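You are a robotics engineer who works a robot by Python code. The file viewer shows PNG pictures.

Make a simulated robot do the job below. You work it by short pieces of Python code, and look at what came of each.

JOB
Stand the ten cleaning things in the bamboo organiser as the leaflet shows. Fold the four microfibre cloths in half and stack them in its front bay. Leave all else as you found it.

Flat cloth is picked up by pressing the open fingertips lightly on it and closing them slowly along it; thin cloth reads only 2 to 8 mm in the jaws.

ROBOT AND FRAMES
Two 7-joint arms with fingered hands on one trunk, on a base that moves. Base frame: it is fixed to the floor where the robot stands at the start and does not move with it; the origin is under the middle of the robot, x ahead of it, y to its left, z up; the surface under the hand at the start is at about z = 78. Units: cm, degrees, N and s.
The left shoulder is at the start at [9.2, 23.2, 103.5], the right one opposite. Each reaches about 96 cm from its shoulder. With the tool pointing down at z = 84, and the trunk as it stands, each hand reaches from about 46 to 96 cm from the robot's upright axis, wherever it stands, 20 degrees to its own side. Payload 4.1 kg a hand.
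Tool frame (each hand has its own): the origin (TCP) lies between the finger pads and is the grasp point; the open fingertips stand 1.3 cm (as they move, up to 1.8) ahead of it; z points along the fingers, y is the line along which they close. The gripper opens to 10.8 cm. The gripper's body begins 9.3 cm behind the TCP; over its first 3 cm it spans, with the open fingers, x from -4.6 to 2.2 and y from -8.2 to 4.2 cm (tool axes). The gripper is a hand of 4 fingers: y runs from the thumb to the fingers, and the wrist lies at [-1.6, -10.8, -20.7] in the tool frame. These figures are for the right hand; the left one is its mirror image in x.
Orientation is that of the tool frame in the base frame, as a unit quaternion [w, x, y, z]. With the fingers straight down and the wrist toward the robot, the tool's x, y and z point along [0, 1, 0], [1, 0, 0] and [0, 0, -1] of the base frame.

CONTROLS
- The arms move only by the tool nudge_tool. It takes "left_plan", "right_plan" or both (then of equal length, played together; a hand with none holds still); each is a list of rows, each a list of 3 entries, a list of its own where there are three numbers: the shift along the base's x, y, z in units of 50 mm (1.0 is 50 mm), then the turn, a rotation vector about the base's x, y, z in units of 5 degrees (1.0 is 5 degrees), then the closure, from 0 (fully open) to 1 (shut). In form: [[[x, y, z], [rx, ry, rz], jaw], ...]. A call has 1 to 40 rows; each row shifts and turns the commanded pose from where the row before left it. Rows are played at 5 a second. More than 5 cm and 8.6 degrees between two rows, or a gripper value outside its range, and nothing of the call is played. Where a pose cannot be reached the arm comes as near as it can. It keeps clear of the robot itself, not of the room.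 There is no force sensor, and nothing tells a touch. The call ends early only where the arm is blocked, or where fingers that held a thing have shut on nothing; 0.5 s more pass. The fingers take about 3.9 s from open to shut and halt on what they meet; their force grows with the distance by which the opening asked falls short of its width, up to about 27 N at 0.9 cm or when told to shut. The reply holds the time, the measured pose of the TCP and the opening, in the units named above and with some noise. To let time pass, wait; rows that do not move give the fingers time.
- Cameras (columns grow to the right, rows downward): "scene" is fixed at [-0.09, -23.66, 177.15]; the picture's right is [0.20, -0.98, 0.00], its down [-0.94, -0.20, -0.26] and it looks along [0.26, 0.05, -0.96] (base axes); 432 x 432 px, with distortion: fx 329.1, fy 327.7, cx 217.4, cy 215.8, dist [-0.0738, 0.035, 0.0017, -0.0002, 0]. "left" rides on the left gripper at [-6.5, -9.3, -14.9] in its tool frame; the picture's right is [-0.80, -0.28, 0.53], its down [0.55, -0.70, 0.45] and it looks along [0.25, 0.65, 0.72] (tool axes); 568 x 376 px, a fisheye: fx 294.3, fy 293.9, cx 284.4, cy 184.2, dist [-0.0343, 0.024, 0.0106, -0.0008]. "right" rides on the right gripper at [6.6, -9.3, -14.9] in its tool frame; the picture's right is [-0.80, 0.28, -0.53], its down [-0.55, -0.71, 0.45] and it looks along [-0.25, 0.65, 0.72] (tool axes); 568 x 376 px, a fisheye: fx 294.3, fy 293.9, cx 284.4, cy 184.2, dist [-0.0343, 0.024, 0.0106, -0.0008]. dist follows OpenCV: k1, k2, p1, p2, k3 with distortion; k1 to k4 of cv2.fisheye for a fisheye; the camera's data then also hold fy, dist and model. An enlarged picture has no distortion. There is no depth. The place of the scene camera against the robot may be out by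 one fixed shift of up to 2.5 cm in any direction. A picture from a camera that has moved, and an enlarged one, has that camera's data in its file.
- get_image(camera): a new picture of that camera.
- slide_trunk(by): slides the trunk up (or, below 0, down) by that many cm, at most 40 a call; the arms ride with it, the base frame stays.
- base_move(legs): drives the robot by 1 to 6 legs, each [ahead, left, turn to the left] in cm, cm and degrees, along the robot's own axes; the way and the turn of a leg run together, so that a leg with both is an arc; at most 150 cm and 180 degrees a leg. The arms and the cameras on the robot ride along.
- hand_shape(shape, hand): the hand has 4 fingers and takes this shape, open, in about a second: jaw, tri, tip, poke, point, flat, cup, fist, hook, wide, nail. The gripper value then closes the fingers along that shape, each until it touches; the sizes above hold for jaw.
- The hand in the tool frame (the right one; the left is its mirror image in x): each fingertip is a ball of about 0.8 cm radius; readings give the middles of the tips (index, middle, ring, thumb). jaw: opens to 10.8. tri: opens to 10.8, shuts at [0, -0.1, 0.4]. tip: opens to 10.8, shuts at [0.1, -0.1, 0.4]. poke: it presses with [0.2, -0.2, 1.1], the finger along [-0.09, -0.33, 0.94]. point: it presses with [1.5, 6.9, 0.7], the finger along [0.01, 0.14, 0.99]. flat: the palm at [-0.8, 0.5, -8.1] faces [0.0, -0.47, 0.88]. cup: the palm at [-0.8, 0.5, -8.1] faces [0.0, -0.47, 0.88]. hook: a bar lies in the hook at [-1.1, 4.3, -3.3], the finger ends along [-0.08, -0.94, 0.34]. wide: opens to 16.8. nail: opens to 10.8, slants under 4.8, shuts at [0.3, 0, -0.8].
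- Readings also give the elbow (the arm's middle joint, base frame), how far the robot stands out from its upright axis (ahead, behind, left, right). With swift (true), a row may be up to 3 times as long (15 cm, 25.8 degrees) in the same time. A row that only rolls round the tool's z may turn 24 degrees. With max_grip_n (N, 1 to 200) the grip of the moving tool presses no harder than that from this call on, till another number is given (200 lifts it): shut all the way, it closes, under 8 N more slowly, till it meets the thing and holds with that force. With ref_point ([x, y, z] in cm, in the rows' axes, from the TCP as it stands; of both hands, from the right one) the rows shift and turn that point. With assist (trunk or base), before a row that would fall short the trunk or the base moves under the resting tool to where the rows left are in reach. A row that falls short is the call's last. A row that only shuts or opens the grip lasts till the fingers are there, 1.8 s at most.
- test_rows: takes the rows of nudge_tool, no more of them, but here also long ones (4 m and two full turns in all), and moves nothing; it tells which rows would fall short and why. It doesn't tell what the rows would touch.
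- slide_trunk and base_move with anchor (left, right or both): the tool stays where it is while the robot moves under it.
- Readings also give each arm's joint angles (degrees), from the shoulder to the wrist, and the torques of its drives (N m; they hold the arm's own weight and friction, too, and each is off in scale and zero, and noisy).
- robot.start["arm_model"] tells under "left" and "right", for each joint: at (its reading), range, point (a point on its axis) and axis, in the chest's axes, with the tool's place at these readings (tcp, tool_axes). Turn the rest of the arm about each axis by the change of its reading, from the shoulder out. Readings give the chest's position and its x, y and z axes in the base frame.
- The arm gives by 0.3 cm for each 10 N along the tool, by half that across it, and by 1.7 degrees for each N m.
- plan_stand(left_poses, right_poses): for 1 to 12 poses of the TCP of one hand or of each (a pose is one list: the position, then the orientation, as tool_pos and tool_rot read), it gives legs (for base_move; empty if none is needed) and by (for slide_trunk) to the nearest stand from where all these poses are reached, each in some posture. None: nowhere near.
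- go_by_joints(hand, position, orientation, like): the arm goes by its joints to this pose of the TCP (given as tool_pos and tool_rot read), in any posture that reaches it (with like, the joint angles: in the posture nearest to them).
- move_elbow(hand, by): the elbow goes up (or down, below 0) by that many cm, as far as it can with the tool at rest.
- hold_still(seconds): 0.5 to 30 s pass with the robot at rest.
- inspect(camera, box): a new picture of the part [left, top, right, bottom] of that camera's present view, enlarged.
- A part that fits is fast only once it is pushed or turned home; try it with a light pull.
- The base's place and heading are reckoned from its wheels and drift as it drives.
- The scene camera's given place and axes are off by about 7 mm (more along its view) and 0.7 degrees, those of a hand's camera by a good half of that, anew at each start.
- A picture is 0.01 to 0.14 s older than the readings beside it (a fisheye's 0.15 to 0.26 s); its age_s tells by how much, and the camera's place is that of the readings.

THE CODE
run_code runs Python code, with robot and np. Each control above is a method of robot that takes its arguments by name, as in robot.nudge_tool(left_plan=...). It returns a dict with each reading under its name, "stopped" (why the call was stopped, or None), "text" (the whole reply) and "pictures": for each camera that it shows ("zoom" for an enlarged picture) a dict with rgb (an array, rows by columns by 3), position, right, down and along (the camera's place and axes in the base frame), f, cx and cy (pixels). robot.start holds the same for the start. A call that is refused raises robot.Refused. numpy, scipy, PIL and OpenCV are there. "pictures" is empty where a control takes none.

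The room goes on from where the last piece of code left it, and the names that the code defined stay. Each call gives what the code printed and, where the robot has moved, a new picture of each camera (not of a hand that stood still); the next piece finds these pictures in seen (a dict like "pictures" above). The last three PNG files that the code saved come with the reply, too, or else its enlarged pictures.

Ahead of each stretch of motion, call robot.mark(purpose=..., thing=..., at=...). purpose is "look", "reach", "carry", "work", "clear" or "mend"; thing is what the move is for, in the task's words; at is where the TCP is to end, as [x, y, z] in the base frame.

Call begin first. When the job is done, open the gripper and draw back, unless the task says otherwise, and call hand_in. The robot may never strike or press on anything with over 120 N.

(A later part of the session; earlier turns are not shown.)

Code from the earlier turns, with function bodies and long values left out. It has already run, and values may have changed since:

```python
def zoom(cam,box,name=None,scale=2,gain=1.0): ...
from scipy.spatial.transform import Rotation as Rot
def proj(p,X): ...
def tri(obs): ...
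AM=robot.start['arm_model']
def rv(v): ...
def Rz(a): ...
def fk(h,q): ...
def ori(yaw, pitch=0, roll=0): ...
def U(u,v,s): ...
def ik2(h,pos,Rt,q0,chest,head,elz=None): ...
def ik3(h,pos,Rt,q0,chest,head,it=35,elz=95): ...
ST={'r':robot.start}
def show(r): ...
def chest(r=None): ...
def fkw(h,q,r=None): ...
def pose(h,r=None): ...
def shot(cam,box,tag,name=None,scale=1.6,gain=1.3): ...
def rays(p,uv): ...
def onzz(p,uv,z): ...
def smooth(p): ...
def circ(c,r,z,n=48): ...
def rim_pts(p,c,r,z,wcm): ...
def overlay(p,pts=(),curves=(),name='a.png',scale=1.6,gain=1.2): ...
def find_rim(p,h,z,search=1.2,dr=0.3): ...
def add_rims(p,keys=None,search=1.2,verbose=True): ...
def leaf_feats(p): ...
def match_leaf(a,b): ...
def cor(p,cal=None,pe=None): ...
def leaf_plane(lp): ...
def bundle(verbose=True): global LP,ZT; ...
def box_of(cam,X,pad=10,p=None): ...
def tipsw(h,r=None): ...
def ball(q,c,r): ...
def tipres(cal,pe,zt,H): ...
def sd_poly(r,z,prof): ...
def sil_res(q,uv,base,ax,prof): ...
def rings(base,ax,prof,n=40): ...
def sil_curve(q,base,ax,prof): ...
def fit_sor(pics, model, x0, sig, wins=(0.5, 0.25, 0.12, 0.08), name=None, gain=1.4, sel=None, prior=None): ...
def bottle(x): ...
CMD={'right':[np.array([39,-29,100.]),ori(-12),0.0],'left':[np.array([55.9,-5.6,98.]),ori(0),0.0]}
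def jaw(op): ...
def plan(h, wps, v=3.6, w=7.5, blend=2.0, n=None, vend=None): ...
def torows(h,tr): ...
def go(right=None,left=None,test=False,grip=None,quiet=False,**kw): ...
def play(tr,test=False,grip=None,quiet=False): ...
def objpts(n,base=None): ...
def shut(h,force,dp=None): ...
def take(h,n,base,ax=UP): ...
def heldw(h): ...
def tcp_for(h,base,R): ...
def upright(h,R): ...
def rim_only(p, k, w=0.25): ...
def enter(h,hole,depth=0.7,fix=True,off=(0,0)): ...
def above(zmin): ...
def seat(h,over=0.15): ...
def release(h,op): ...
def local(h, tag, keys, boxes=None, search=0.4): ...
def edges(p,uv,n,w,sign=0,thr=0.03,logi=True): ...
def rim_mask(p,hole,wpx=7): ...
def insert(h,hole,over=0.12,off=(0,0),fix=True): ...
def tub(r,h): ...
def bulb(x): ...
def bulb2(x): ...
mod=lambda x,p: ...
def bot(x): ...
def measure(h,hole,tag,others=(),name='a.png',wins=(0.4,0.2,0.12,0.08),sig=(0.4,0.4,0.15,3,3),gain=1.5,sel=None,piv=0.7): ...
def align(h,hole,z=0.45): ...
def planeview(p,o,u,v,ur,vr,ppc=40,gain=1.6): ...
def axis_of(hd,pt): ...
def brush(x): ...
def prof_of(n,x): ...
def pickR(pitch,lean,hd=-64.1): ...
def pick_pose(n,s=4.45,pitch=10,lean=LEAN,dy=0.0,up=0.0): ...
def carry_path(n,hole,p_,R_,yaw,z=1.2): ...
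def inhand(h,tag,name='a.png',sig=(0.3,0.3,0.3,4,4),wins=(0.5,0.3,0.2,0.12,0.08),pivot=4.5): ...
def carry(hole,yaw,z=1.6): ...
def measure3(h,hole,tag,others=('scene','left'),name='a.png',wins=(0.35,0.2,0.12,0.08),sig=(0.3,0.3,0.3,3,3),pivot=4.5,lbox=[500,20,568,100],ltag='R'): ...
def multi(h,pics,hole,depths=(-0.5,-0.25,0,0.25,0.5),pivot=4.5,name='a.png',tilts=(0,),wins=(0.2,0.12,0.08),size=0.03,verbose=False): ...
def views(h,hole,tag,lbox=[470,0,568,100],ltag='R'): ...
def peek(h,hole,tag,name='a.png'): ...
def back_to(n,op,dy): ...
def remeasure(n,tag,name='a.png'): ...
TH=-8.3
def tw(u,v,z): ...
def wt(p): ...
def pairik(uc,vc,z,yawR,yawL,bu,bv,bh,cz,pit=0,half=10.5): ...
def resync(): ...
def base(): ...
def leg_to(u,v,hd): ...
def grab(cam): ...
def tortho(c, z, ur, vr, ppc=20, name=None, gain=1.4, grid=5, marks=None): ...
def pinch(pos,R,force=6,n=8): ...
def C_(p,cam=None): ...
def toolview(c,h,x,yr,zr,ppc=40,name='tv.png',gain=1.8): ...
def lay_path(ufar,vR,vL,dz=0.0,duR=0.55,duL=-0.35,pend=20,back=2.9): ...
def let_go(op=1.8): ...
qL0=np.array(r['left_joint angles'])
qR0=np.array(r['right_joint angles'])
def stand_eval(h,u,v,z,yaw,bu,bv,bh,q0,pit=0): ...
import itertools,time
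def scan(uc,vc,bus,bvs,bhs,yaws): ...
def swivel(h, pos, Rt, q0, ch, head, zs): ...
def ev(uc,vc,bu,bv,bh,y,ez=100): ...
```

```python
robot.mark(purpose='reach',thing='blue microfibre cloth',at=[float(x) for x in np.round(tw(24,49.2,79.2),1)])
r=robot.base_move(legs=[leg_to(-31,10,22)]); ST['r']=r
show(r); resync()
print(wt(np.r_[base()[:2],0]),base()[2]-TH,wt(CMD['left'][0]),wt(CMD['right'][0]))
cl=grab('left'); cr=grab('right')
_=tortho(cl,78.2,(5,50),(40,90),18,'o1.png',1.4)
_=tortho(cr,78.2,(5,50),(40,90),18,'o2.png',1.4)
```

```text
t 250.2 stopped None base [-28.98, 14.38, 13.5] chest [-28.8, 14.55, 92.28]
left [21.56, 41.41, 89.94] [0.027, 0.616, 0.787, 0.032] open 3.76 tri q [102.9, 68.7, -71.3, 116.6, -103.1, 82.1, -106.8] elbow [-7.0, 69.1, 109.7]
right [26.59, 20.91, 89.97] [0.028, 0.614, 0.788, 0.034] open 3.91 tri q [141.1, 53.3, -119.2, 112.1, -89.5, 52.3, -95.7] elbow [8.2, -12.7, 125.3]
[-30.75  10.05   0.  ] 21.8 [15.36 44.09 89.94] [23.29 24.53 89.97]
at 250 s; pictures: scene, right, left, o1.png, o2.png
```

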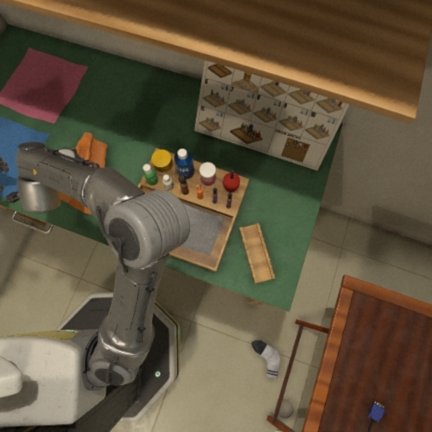

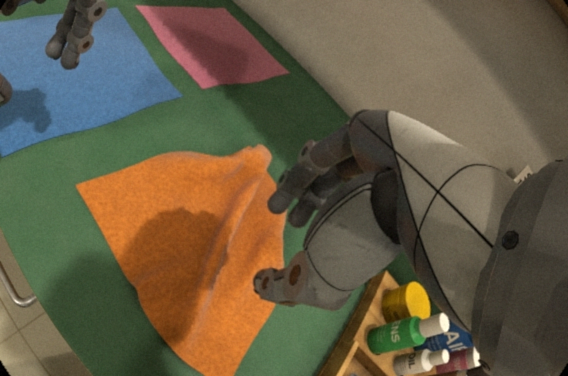

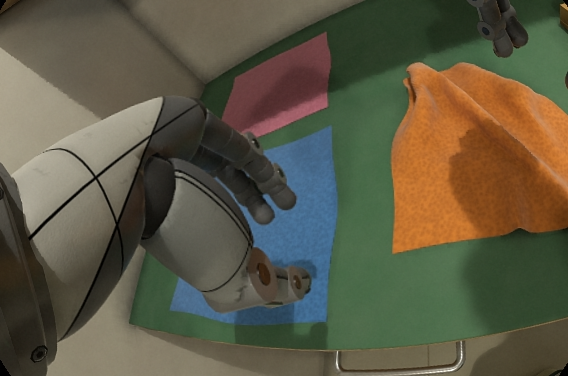

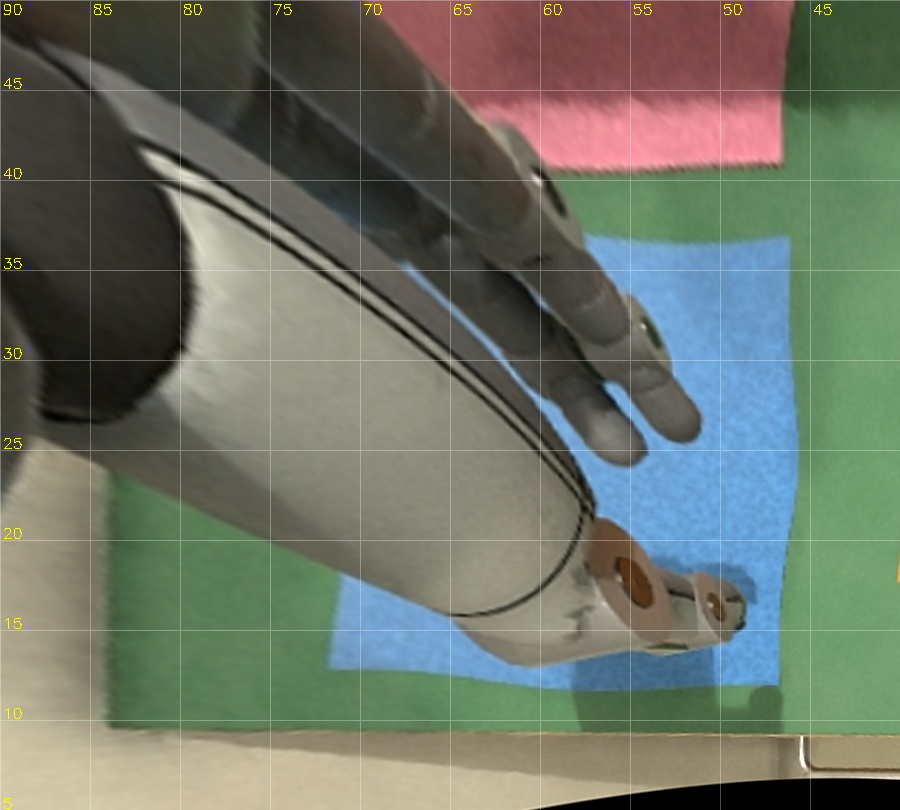

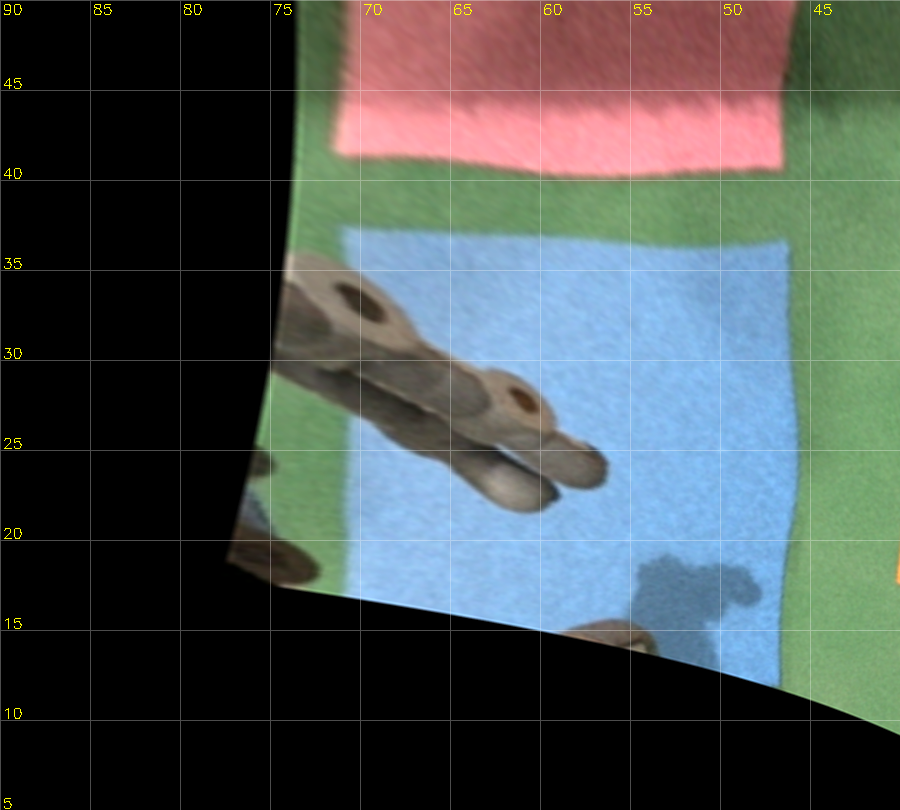

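```python
r=ST['r']; bu,bv,_=wt(np.r_[base()[:2],0]); bh=base()[2]-TH
for ez in (92,96,100,105): print(ez,ev(25.05,58.2,bu,bv,bh,17,ez))
gR=(24.3,47.8); gL=(25.05,68.25)
RR=ori(TH+3,1.0); RL=ori(TH+17,1.0)
WR=[(tw(gR[0],gR[1]-2,85.5),RR,jaw(4)),(tw(*gR,82),None,None),(tw(*gR,79.05),None,None)]
WL=[(tw(gL[0]-0.7,gL[1]-2,85.5),RL,jaw(4)),(tw(*gL,82),None,None),(tw(*gL,79.05),None,None)]
go(right=WR,left=WL,blend=1.5,v=3.0,test=True)
print(stand_eval('left',*gL,79.3,17,bu,bv,bh,r['left_joint angles'],1)[:3])
```

```text
92 (11, np.float64(80.3), 0.0, 38, np.float64(0.0))
96 (14, np.float64(80.3), 0.0, 38, np.float64(0.0))
100 (15, np.float64(80.3), 0.0, 38, np.float64(0.0))
105 (15, np.float64(79.3), 0.0, 38, np.float64(0.0))
13 rows: every row is in reach
left fingertips at the last pose, as now bent (base frame): [[37.6, 63.2, 78.6], [37.3, 65.2, 78.7], [33.3, 66.3, 85.1], [31.9, 63.6, 78.7]]
right fingertips at the last pose, as now bent (base frame): [[33.8, 44.5, 78.7], [33.7, 42.6, 78.7], [29.8, 41.2, 85.0], [28.1, 43.9, 78.7]]
(array([  87.05,   71.93,  -82.93,   78.19,  -91.39,   51.95, -156.05]), np.float64(1.5056487973627417e-14), np.float64(15.9524687717782))
at 250 s; pictures: scene
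```

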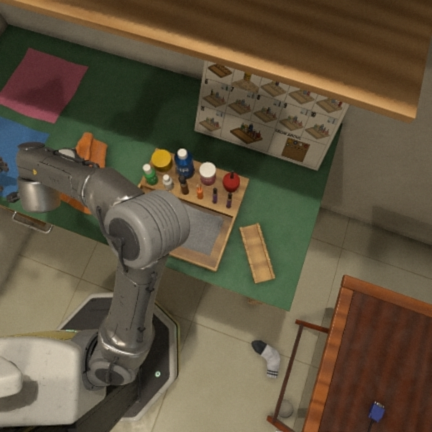

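```python
RR=ori(TH+1,1.0); RL=ori(TH+13,1.0); gL=(25.05,68.4)
WR=[(tw(gR[0],gR[1]-2,85.5),RR,jaw(4)),(tw(*gR,82),None,None),(tw(*gR,79.05),None,None)]
WL=[(tw(gL[0]-0.7,gL[1]-2,85.5),RL,jaw(4)),(tw(*gL,82),None,None),(tw(*gL,79.05),None,None)]
robot.mark(purpose='reach',thing='blue microfibre cloth',at=[float(x) for x in np.round(tw(*gR,79.05),1)])
go(right=WR,left=WL,blend=1.5,v=2.8)
r=ST['r']; print(wt(np.array(r['left_elbow'])))
errs={h:pose(h)[0][2]-CMD[h][0][2] for h in ('right','left')}; print(errs)
def pinch2(force=8,ops=(3.65,3.3,2.95,2.6,2.25,1.9,1.55)):
    tr={h:[(CMD[h][0],CMD[h][1],jaw(o)) for o in ops]+[(CMD[h][0],CMD[h][1],1.0)]*3 for h in ('right','left')}
    play(tr,grip=force)
    for h in tr: print(h,ST['r'][h+'_opening'],ST['r'][h+'_fingertips'])
if all(0.18<e<0.55 for e in errs.values()):
    robot.mark(purpose='work',thing='blue microfibre cloth',at=[float(x) for x in np.round(tw(*gR,79.05),1)])
    pinch2(10)
    cl=grab('left'); cr=grab('right')
    _=tortho(cl,78.2,(7,42),(41,77),25,'o1.png',1.3)
    _=tortho(cr,78.2,(7,42),(41,77),25,'o2.png',1.3)
```

```text
t 253.2 right at [30.93 43.72 79.39] err [-0.02 -0.07  0.34] rot err [ 0.3 -0.1  0.3] open 3.96 q [ 127   11 -117   65  -76   65  -86] elb [12.0, 13.9, 114.1]
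t 253.2 left at [34.62 63.92 79.39] err [-0.04 -0.15  0.34] rot err [ 0.1 -0.2 -0.2] open 3.82 q [  81   72  -74   78  -92   54 -162] elb [-9.0, 73.2, 100.1]
[-19.47  71.13 100.1 ]
{'right': np.float64(0.3400000000000034), 'left': np.float64(0.3400000000000034)}
t 258.0 right at [30.99 43.65 79.24] err [ 0.04 -0.14  0.19] rot err [ 0.2 -0.2 -0.2] open 1.04 q [ 127   11 -117   65  -76   65  -85] elb [12.0, 14.0, 114.0]
t 258.0 left at [34.58 63.94 79.38] err [-0.08 -0.13  0.33] rot err [-0.   0.  -0.1] open 0.0 q [  81   72  -74   78  -92   55 -162] elb [-8.9, 73.2, 100.1]
right 1.04 [[0.88, 1.23, 0.3], [-1.02, 1.08, 0.35], [-2.72, -0.33, -7.16], [0.31, -0.52, 0.07]]
left 0.0 [[-0.98, 0.33, 0.58], [0.94, 0.17, 0.16], [2.71, -0.6, -6.87], [-0.1, -0.48, 0.39]]
at 258 s; pictures: scene, right, left, o1.png, o2.png
```

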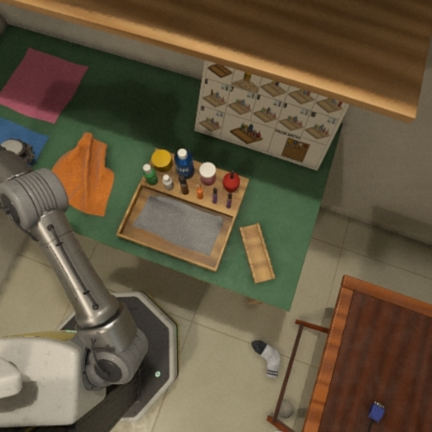

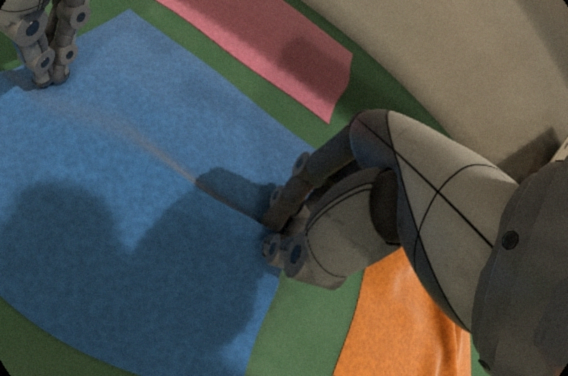

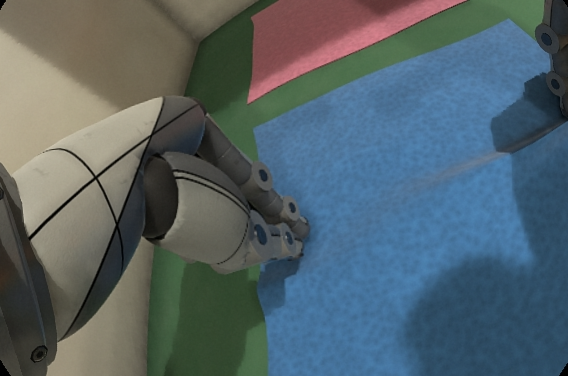

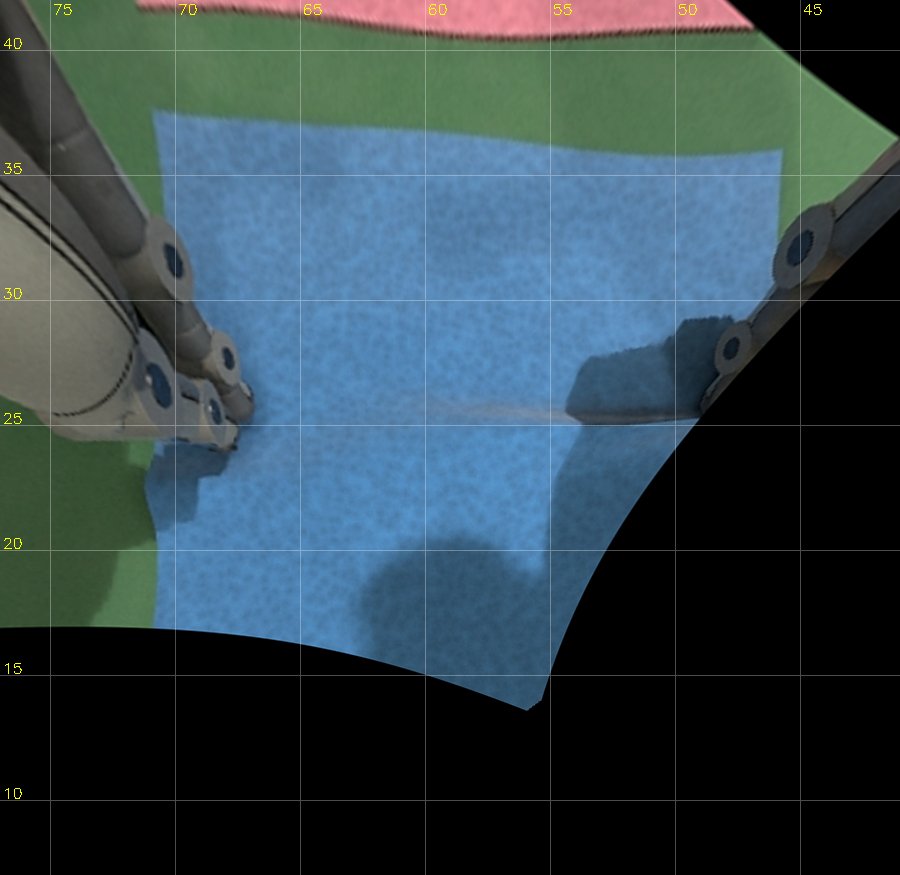

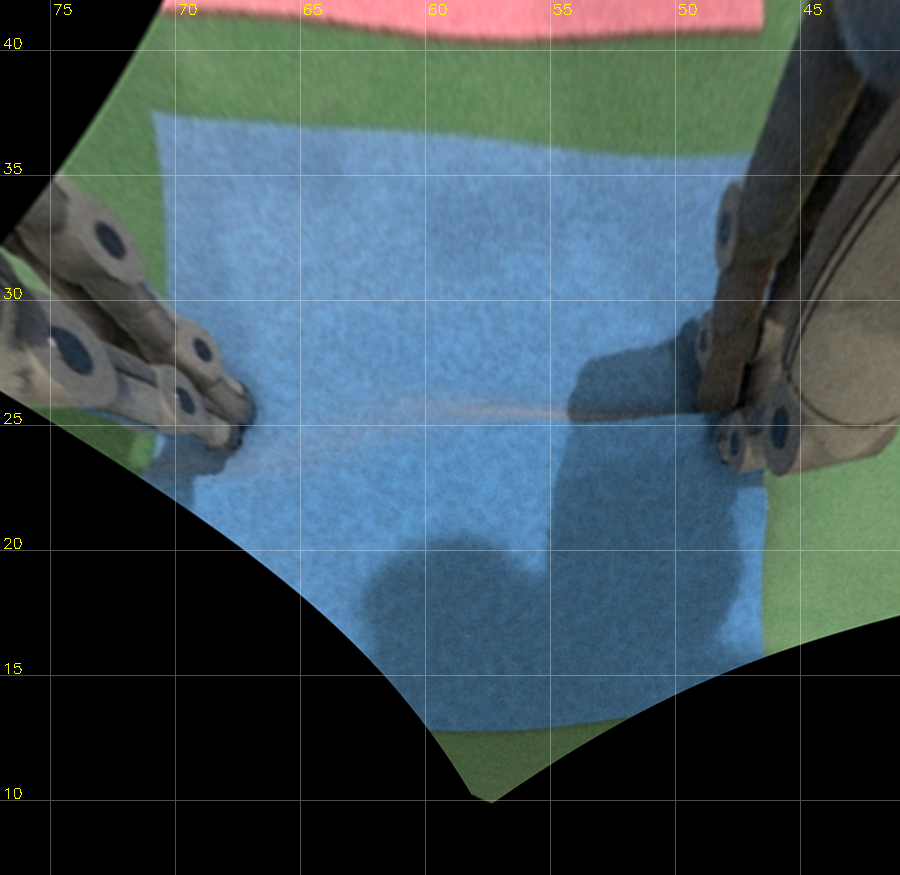

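```python
robot.mark(purpose='mend',thing='blue microfibre cloth',at=[float(x) for x in np.round(tw(*gL,79.1),1)])
trL=[(tw(*gL,80.2),RL,jaw(1.5)),(tw(*gL,80.8),RL,jaw(4.6)),(tw(*gL,80.8),RL,jaw(4.6)),(tw(*gL,80.8),RL,jaw(4.6)),(tw(*gL,80.6),RL,jaw(4.6)),(tw(*gL,80.3),RL,jaw(4.6))]
trR=[(tw(*gR,z),RR,1.0) for z in (79.3,79.6,80.0,80.4,80.7,80.8)]
play({'left':trL,'right':trR},grip=12)
r=robot.hold_still(seconds=0.5); ST['r']=r
print(r['right_fingertips'],r['left_opening'])
cl=grab('left'); cr=grab('right')
_=tortho(cl,78.2,(7,42),(41,77),25,'o1.png',1.3)
z1=zoom('right',[0,0,190,190],'z1.png',scale=1.5,gain=1.6)
```

```text
t 259.7 left at [34.7  64.01 80.27] err [ 0.04 -0.06 -0.03] rot err [-0.1 -0.1 -0.2] open 4.3 q [  82   72  -73   78  -91   55 -163] elb [-9.0, 73.2, 100.5]
t 259.7 right at [30.93 43.7  80.85] err [-0.02 -0.09  0.05] rot err [ 0.2  0.1 -0.1] open 0.86 q [ 128   12 -116   65  -75   66  -86] elb [11.7, 13.6, 114.8]
[[0.87, 1.09, 0.3], [-0.88, 1.03, 0.27], [-2.72, -0.33, -7.16], [0.21, -0.38, 0.09]] 4.3
at 260 s; pictures: scene, right, left, o1.png, z1.png
```

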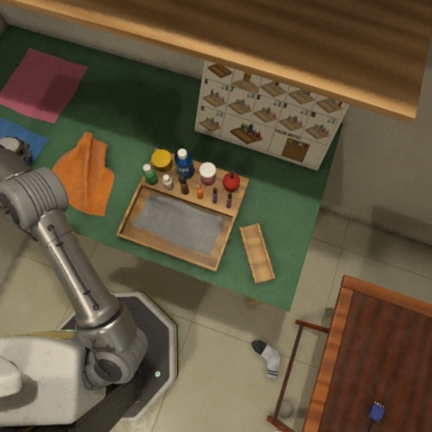

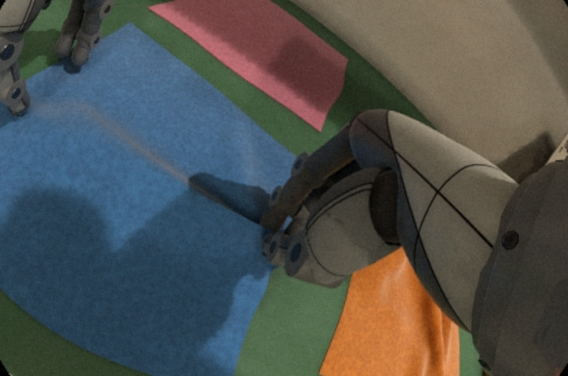

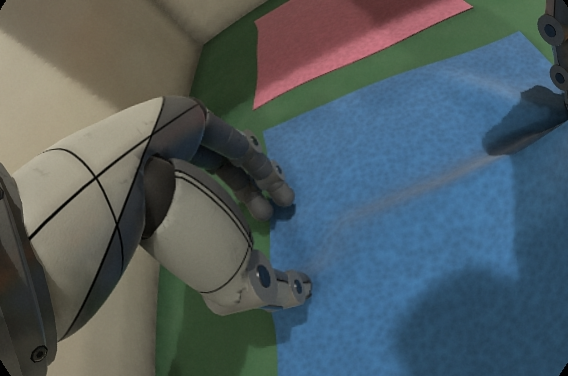

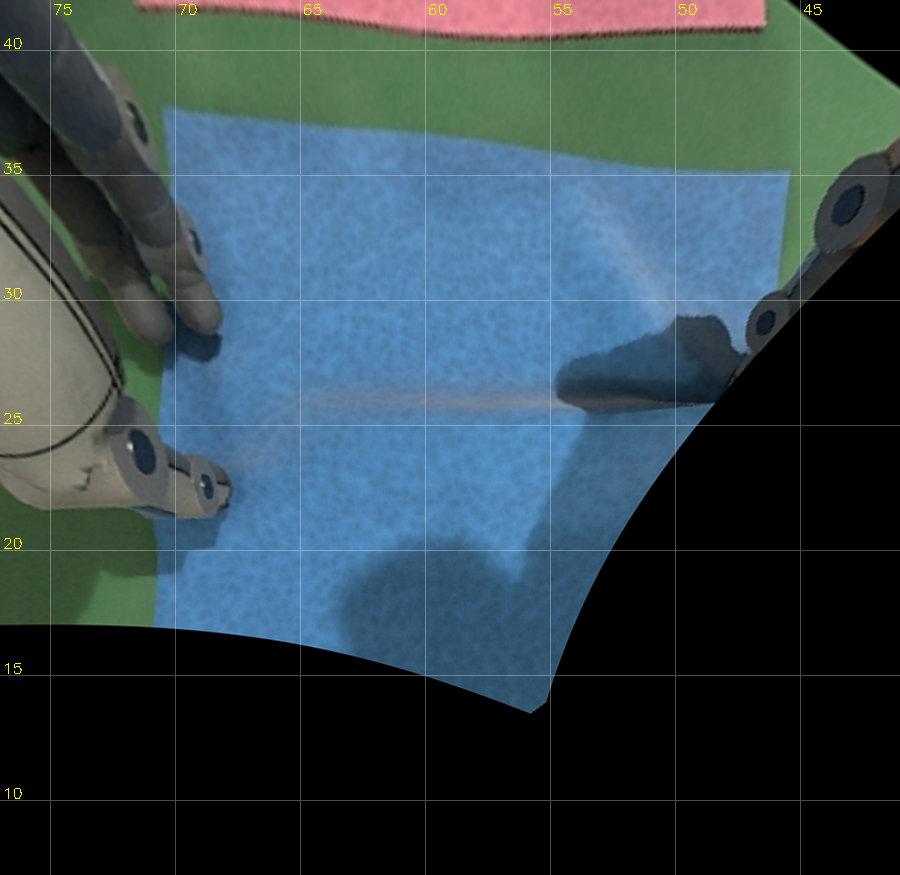

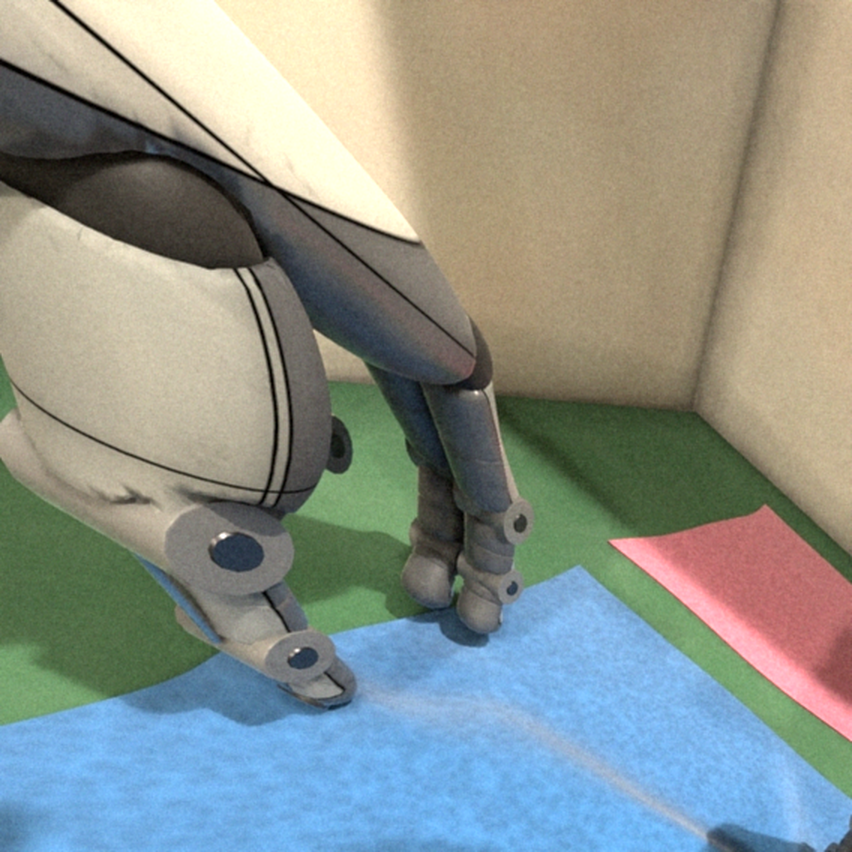

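```python
gL=(25.05,67.4); RL=ori(TH+11,1.0)
tr=[(tw(25.05,67.7,80.3),RL,jaw(4.6)),(tw(*gL,79.9),RL,jaw(4.6)),(tw(*gL,79.4),RL,jaw(4.6)),(tw(*gL,79.1),RL,jaw(4.6)),(tw(*gL,79.1),RL,jaw(4.6))]+[(tw(*gL,79.1),RL,1.0)]*6
play({'left':tr},grip=4)
r=ST['r']; print(r['left_fingertips'],r['left_opening'])
cl=grab('left'); cr=grab('right')
_=tortho(cl,78.2,(7,42),(41,77),25,'o1.png',1.3)
z1=zoom('right',[0,0,190,190],'z1.png',scale=1.5,gain=1.6)
```

```text
t 264.9 left at [34.51 62.95 79.35] err [-0.01 -0.13  0.25] rot err [-0.1 -0.1  0.3] open 0.16 q [  81   72  -73   79  -92   54 -163] elb [-8.9, 73.2, 100.0]
[[-0.88, -0.26, 0.3], [0.97, -0.05, 0.5], [2.7, -0.61, -6.66], [0.07, -1.89, 0.26]] 0.16
at 265 s; pictures: scene, left, o1.png, z1.png
```

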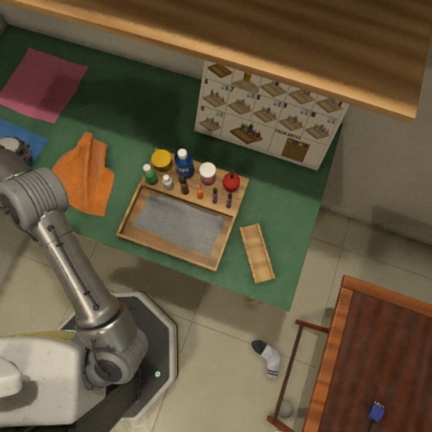

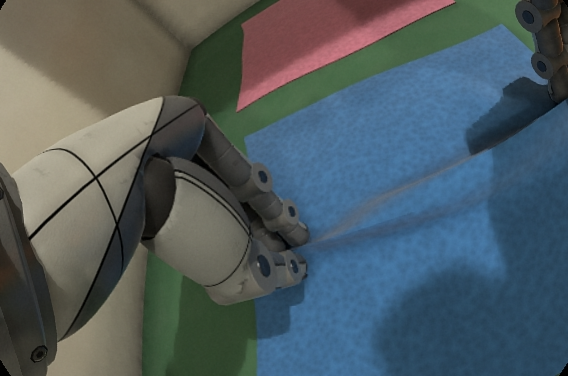

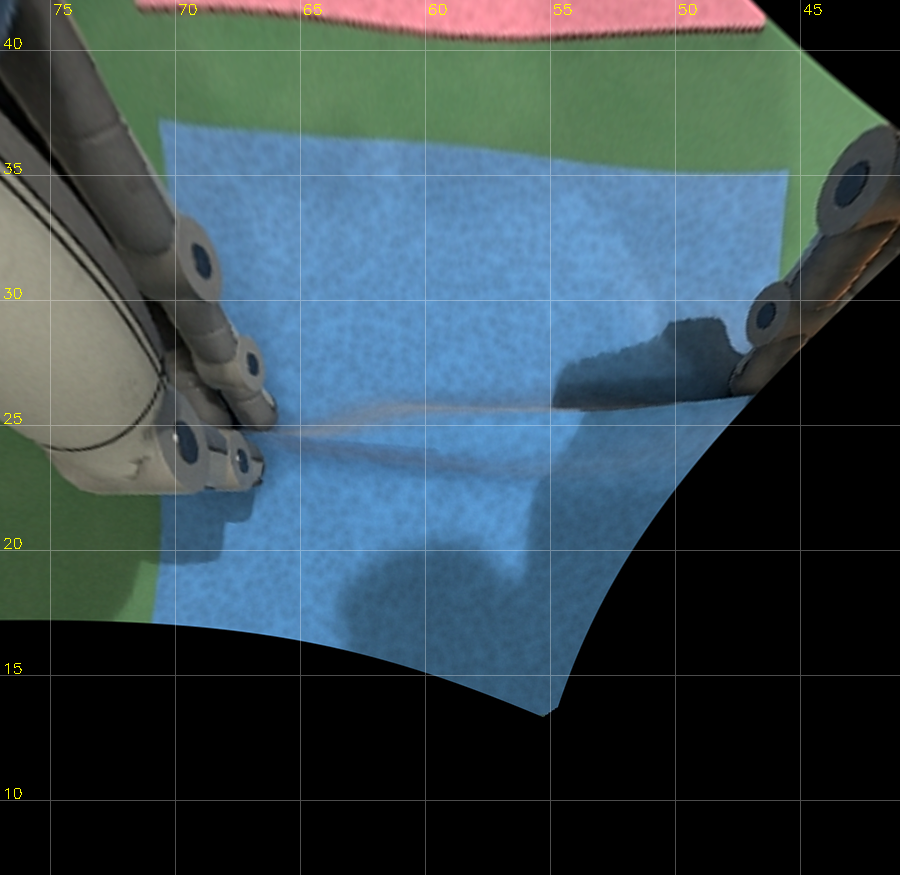

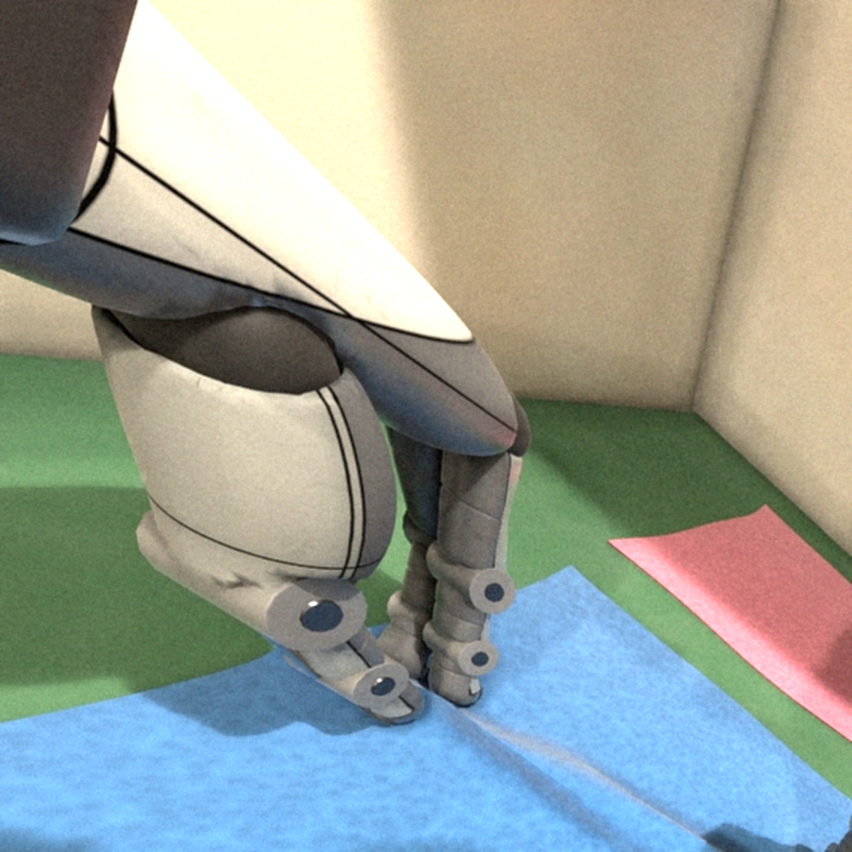

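```python
P,R=pose('left'); cr=grab('right'); cl=grab('left')
pt=P+R@np.array([0,-1,0.5])
u,v=np.array(proj(cr,pt[None]))[0]; z1=zoom('right',[max(0,u-32),v-32,max(0,u-32)+64,v+32],'z1.png',scale=1.5,gain=1.8)
u,v=np.array(proj(cl,pt[None]))[0]; z2=zoom('left',[u-45,v-45,u+45,v+45],'z2.png',scale=1.5,gain=1.8)
```

```text
at 265 s; pictures: z1.png, z2.png
```

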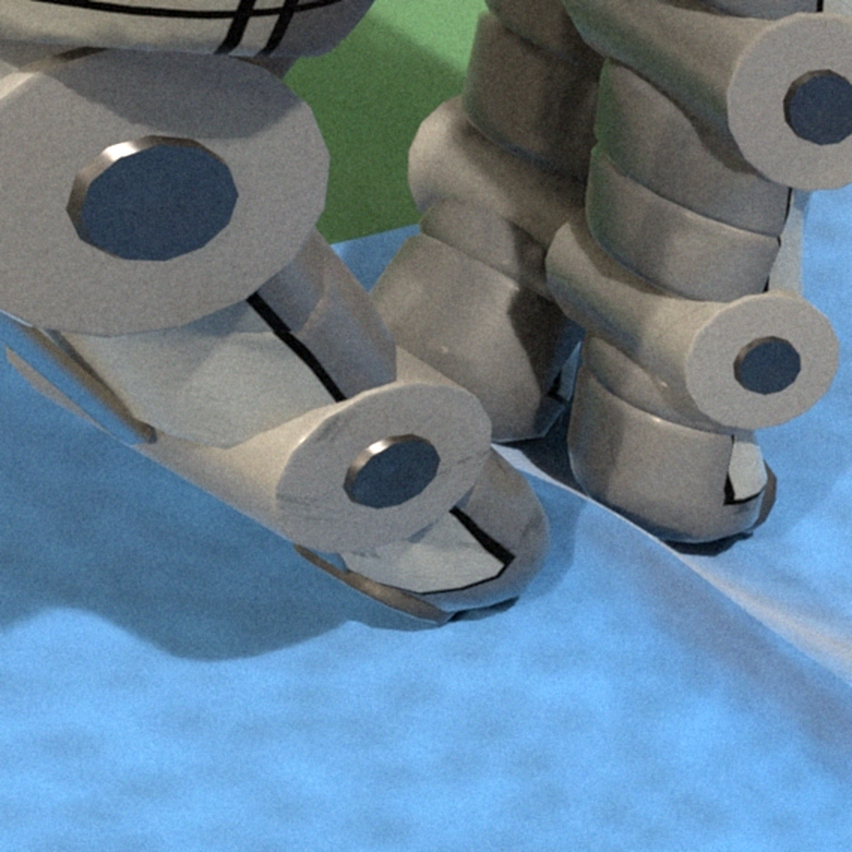

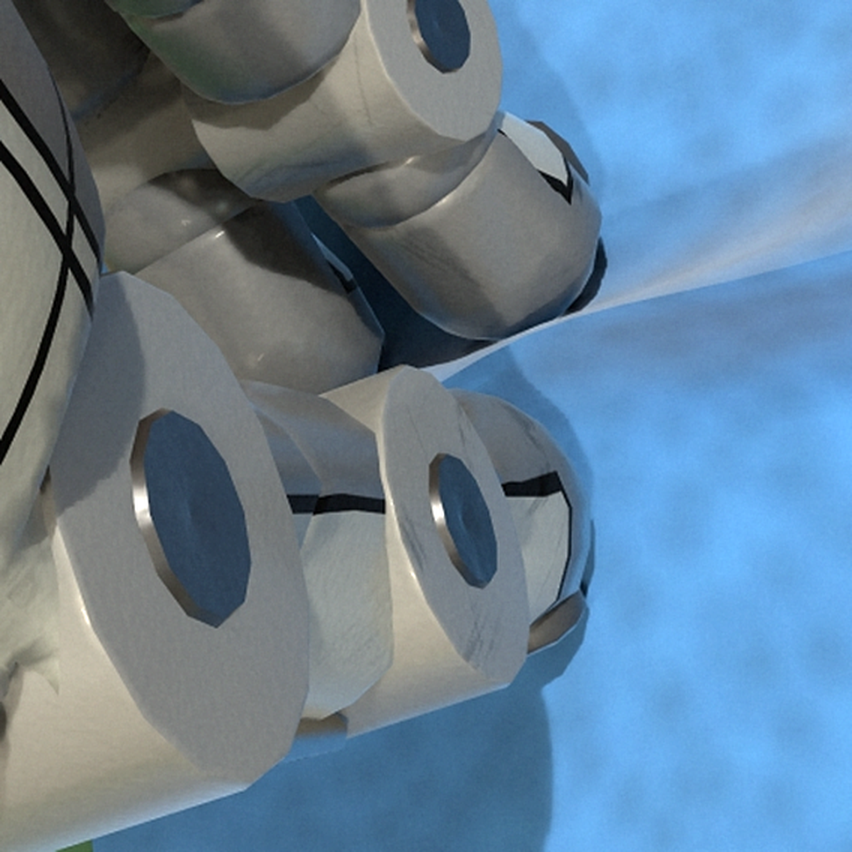

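```python
robot.mark(purpose='carry',thing='blue microfibre cloth',at=[float(x) for x in np.round(tw(24.3,47.8,82.5),1)])
zs=(79.1,79.1,79.1,79.4,79.9,80.6,81.4,82.1,82.5)
play({'left':[(tw(*gL,z),RL,1.0) for z in zs],'right':[(tw(*gR,max(z,80.8)),RR,1.0) for z in zs]},grip=13)
r=robot.hold_still(seconds=0.5); ST['r']=r
for h in ('left','right'): print(r[h+'_opening'],r[h+'_fingertips'])
z1=zoom('right',[0,0,190,190],'z1.png',scale=1.5,gain=1.6)
```

```text
t 267.9 left at [34.52 62.95 82.46] err [ 0.   -0.13 -0.04] rot err [-0.1 -0.1  0.3] open 0.0 q [  84   72  -72   78  -90   58 -164] elb [-8.9, 73.0, 101.2]
t 267.9 right at [30.89 43.79 82.52] err [-0.06 -0.    0.02] rot err [ 0.2  0.1 -0.1] open 0.49 q [ 128   12 -115   64  -75   67  -88] elb [11.5, 13.3, 115.4]
0.0 [[-0.81, -0.18, 0.27], [1.01, -0.14, 0.33], [2.69, -0.5, -6.93], [0.0, -1.59, 0.07]]
0.49 [[0.9, 1.07, 0.36], [-1.03, 0.88, 0.43], [-2.72, -0.33, -7.16], [0.22, -0.26, 0.13]]
at 269 s; pictures: scene, right, left, z1.png
```

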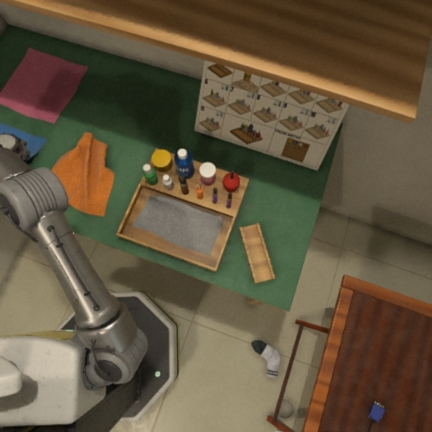

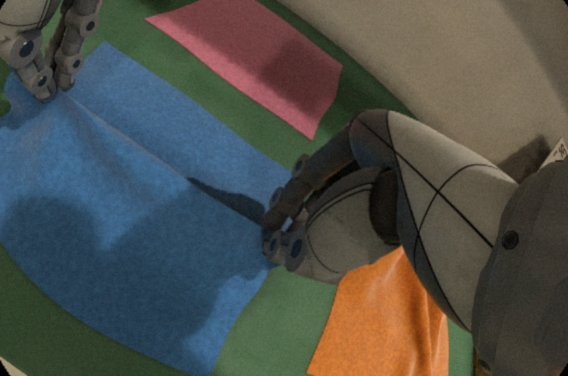

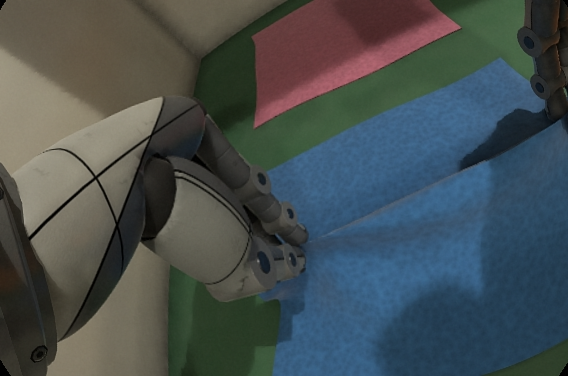

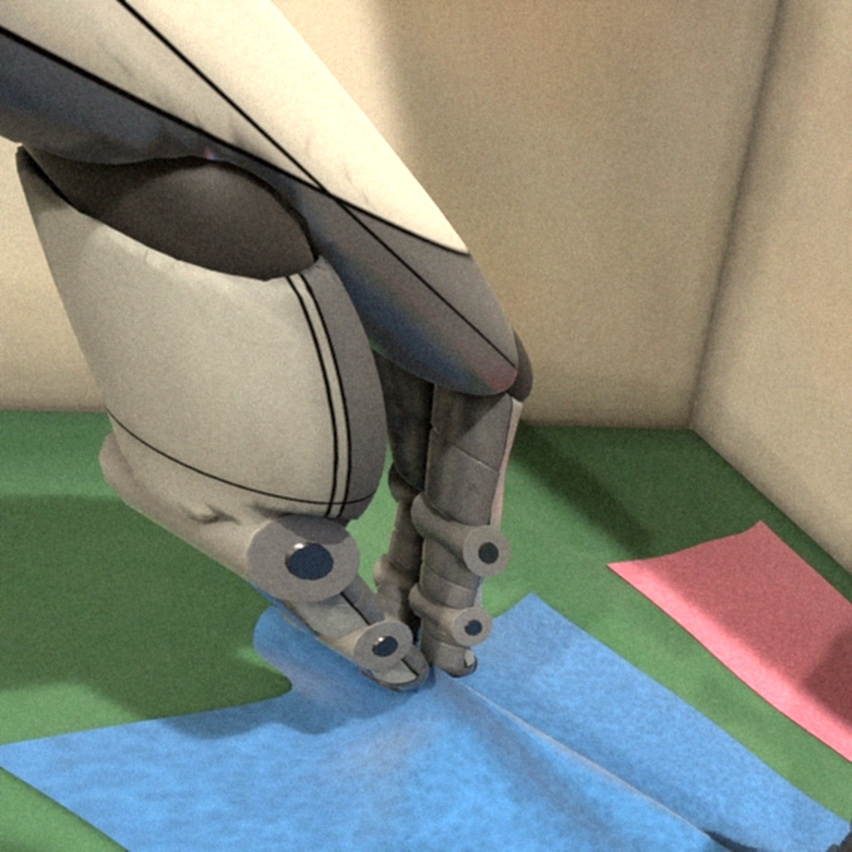

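```python
from scipy.ndimage import gaussian_filter1d
def pinch_off(h):
    T=np.array(ST['r'][h+'_fingertips']); return ((T[0]+T[1])/4+T[3]/2)*np.array([0,1,0])
def pair_state(off):
    P={h:wt(CMD[h][0]+CMD[h][1]@off[h]) for h in off}
    c=(P['left']+P['right'])/2; d=P['left']-P['right']
    phi=np.degrees(np.arctan2(-d[0],d[1])); yaw={};pit={}
    for h in off:
        R=Rz(-TH)@CMD[h][1]; yaw[h]=np.degrees(np.arctan2(R[1,1],R[0,1]))-phi; pit[h]=np.degrees(np.arcsin(R[2,1]))
    return np.array([c[0],c[1],c[2],phi,np.hypot(d[0],d[1])/2,(pit['left']+pit['right'])/2,yaw['right'],yaw['left'],d[2]])
def pair_rows(wps,off,v=2.4,blend=2.0,jw=1.0):
    # wps: [u,v,z,phi,half,pitch,yawR,yawL,dz(left-right)]
    W=np.array([pair_state(off)]+[list(w)+[0]*(9-len(w)) for w in wps],float)
    seg=np.array([max(np.linalg.norm(b[:3]-a[:3])+abs(b[3]-a[3])*0.18,abs(b[5]-a[5])*0.35,1e-3) for a,b in zip(W[:-1],W[1:])])
    S=np.r_[0,np.cumsum(seg)]; L=S[-1]; M=600; s=np.linspace(0,L,M)
    X=np.stack([np.interp(s,S,W[:,k]) for k in range(9)],1)
    sg=blend/(L/M); pad=int(4*sg)+1; pad=min(pad,M-1)
    Xp=np.vstack([2*X[0]-X[pad:0:-1],X,2*X[-1]-X[-2:-pad-2:-1]]); X=gaussian_filter1d(Xp,sg,axis=0)[pad:-pad]
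    N=int(np.ceil(L/v))+3; t=(np.arange(N)+0.5); vel=np.minimum(1,np.minimum(t/3,(N-t)/3)); cs=np.cumsum(vel)/vel.sum()*L
    Z=np.stack([np.interp(cs,s,X[:,k]) for k in range(9)],1); Z[-1]=W[-1]
    tr={'right':[],'left':[]}
    for z in Z:
        for h,sg_,yw_ in (('right',-1,z[6]),('left',1,z[7])):
            R=ori(TH+z[3]+yw_,z[5]); d=Rz(z[3])@np.array([0,sg_*z[4],sg_*z[8]/2])
            tr[h].append((tw(*(z[:3]+d))-R@off[h],R,jw))
    return tr
off={h:pinch_off(h) for h in ('right','left')}; s0=pair_state(off); print(off,s0)
def carry_pose(ru=45.5,rv=4.6):
    b=wt(np.r_[base()[:2],0]); bh=base()[2]-TH
    c=b+Rz(bh)@np.array([ru,rv,0]); return c[0],c[1],bh
cu,cv,bh=carry_pose(); half=s0[4]+0.1
tr=pair_rows([[s0[0],s0[1],92.5,0,half,2,0,9],[s0[0]-4,s0[1]-7,96.5,6,half,3,0,7],[cu,cv,96.5,bh,half,3,0,4]],off,v=2.6)
robot.mark(purpose='carry',thing='blue microfibre cloth',at=[float(x) for x in np.round(tw(10,-16,96.5),1)])
play(tr)
print(wt(np.array(ST['r']['left_elbow'])))
```

```text
{'right': array([0.  , 0.36, 0.  ]), 'left': array([ 0.  , -0.88,  0.  ])} [24.42 57.52 82.5   1.37  9.72  1.   -0.37  9.63 -0.02]
t 273.2 right at [16.11 19.74 96.53] err [-0.02 -0.09  0.05] rot err [-0.3 -0.  -0.1] open 0.47 q [ 149   59 -110  119  -78   65  -95] elb [3.6, -16.0, 127.7]
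t 273.2 left at [12.71 39.14 96.58] err [-0.02 -0.12  0.03] rot err [ 0.1 -0.   0.2] open 0.0 q [ 114   72  -68  122  -90   92 -100] elb [-10.2, 68.2, 114.4]
[-19.94  66.01 114.4 ]
at 274 s; pictures: scene, right, left
```

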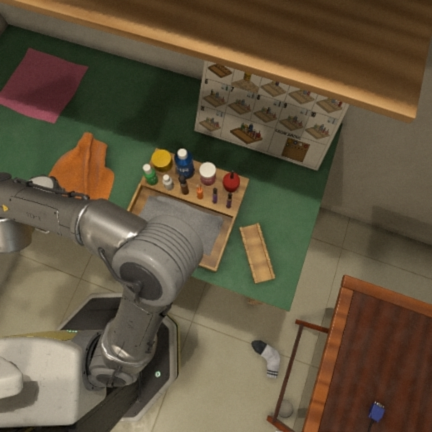

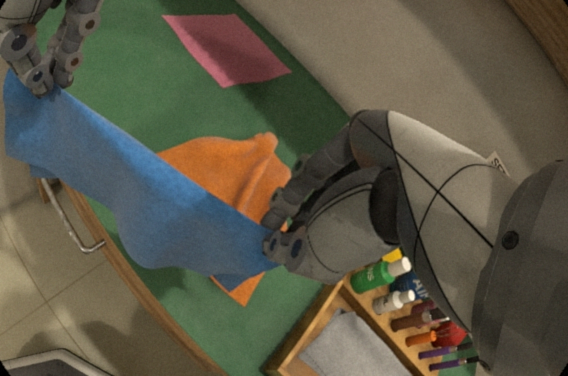

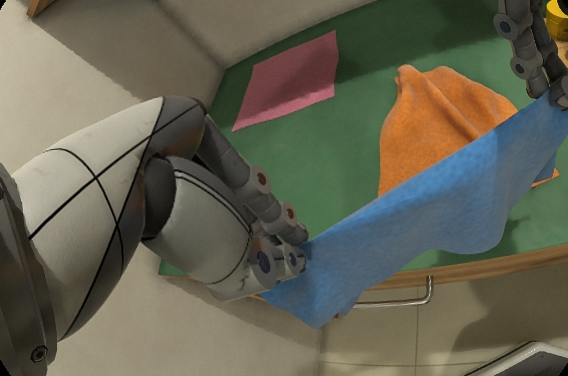

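```python
z1=zoom('right',[0,50,310,360],'z1.png',scale=1.5,gain=1.6)
z2=zoom('left',[248,50,568,370],'z2.png',scale=1.5,gain=1.4)
print(ST['r']['left_fingertips'],ST['r']['right_fingertips'])
```

```text
[[-0.81, -0.18, 0.27], [1.01, -0.14, 0.33], [2.69, -0.5, -6.93], [0.0, -1.59, 0.07]] [[0.9, 1.07, 0.36], [-1.03, 0.88, 0.43], [-2.72, -0.33, -7.16], [0.22, -0.26, 0.13]]
at 274 s; pictures: z1.png, z2.png
```

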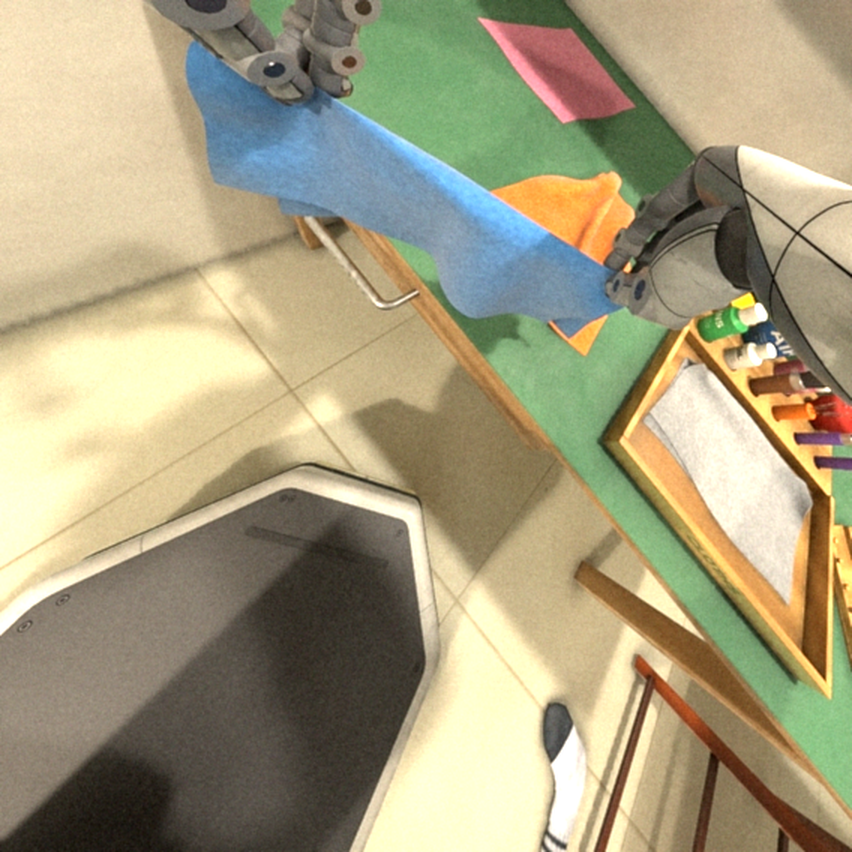

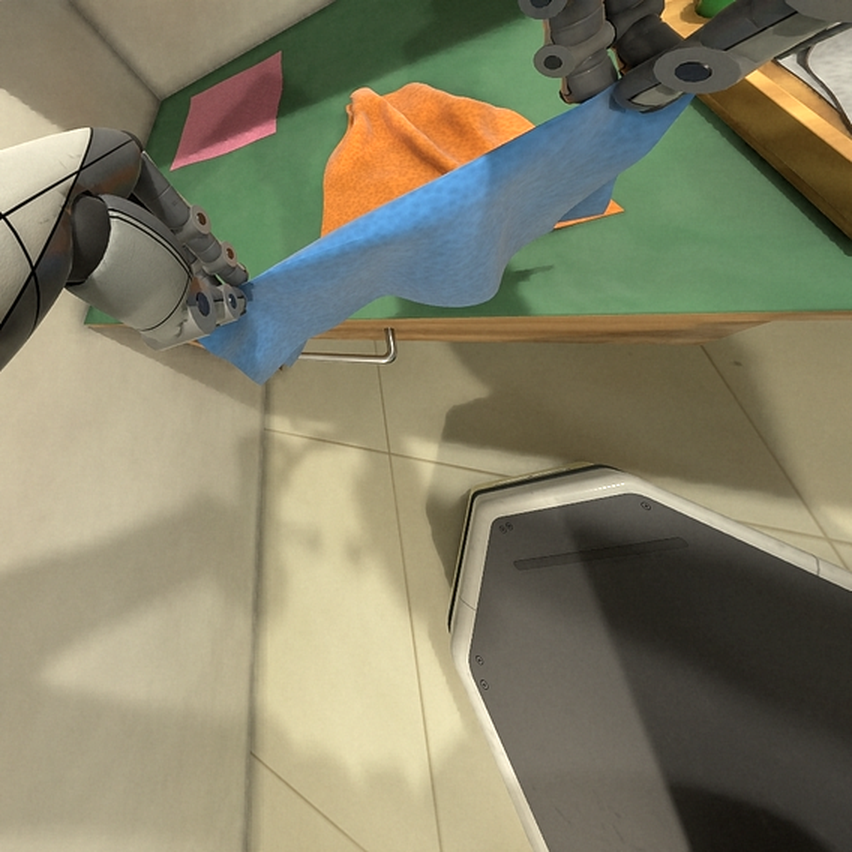

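```python
a,b=C_(z1,'right'),C_(z2,'left')
s=pair_state(off); print(s)
def loc(p): return np.round(Rz(-s[3])@(wt(p)-s[:3]),2)
for n,(ua,ub) in {'NL':((213,182),(263,385)),'FL':((280,212),(280,370)),'FR':((571,336),(608,213)),'bulge':((475,318),(482,302)),'Ltop':((192,42),(200,340))}.items():
    t=tri([(a,U(*ua,1.5)),(b,U(*ub,1.5))]); print(n,t[1], loc(t[0]))
z3=zoom('left',[440,90,568,260],'z3.png',scale=1.5,gain=1.6)
z4=zoom('right',[130,180,300,330],'z4.png',scale=1.5,gain=1.8)
z5=zoom('right',[0,60,150,210],'z5.png',scale=1.5,gain=1.8)
```

```text
[ 9.79 31.19 96.5  21.8   9.82  3.    0.    4.    0.  ]
NL [0.03 0.03] [-3.19 13.12 -9.28]
FL [0.13 0.13] [ -0.01  15.07 -19.03]
FR [0.17 0.17] [ -0.76 -11.49 -11.12]
bulge [0.18 0.18] [ -1.93  -3.65 -14.8 ]
Ltop [0.16 0.16] [-2.42 11.19  1.08]
at 274 s; pictures: z3.png, z4.png, z5.png
```

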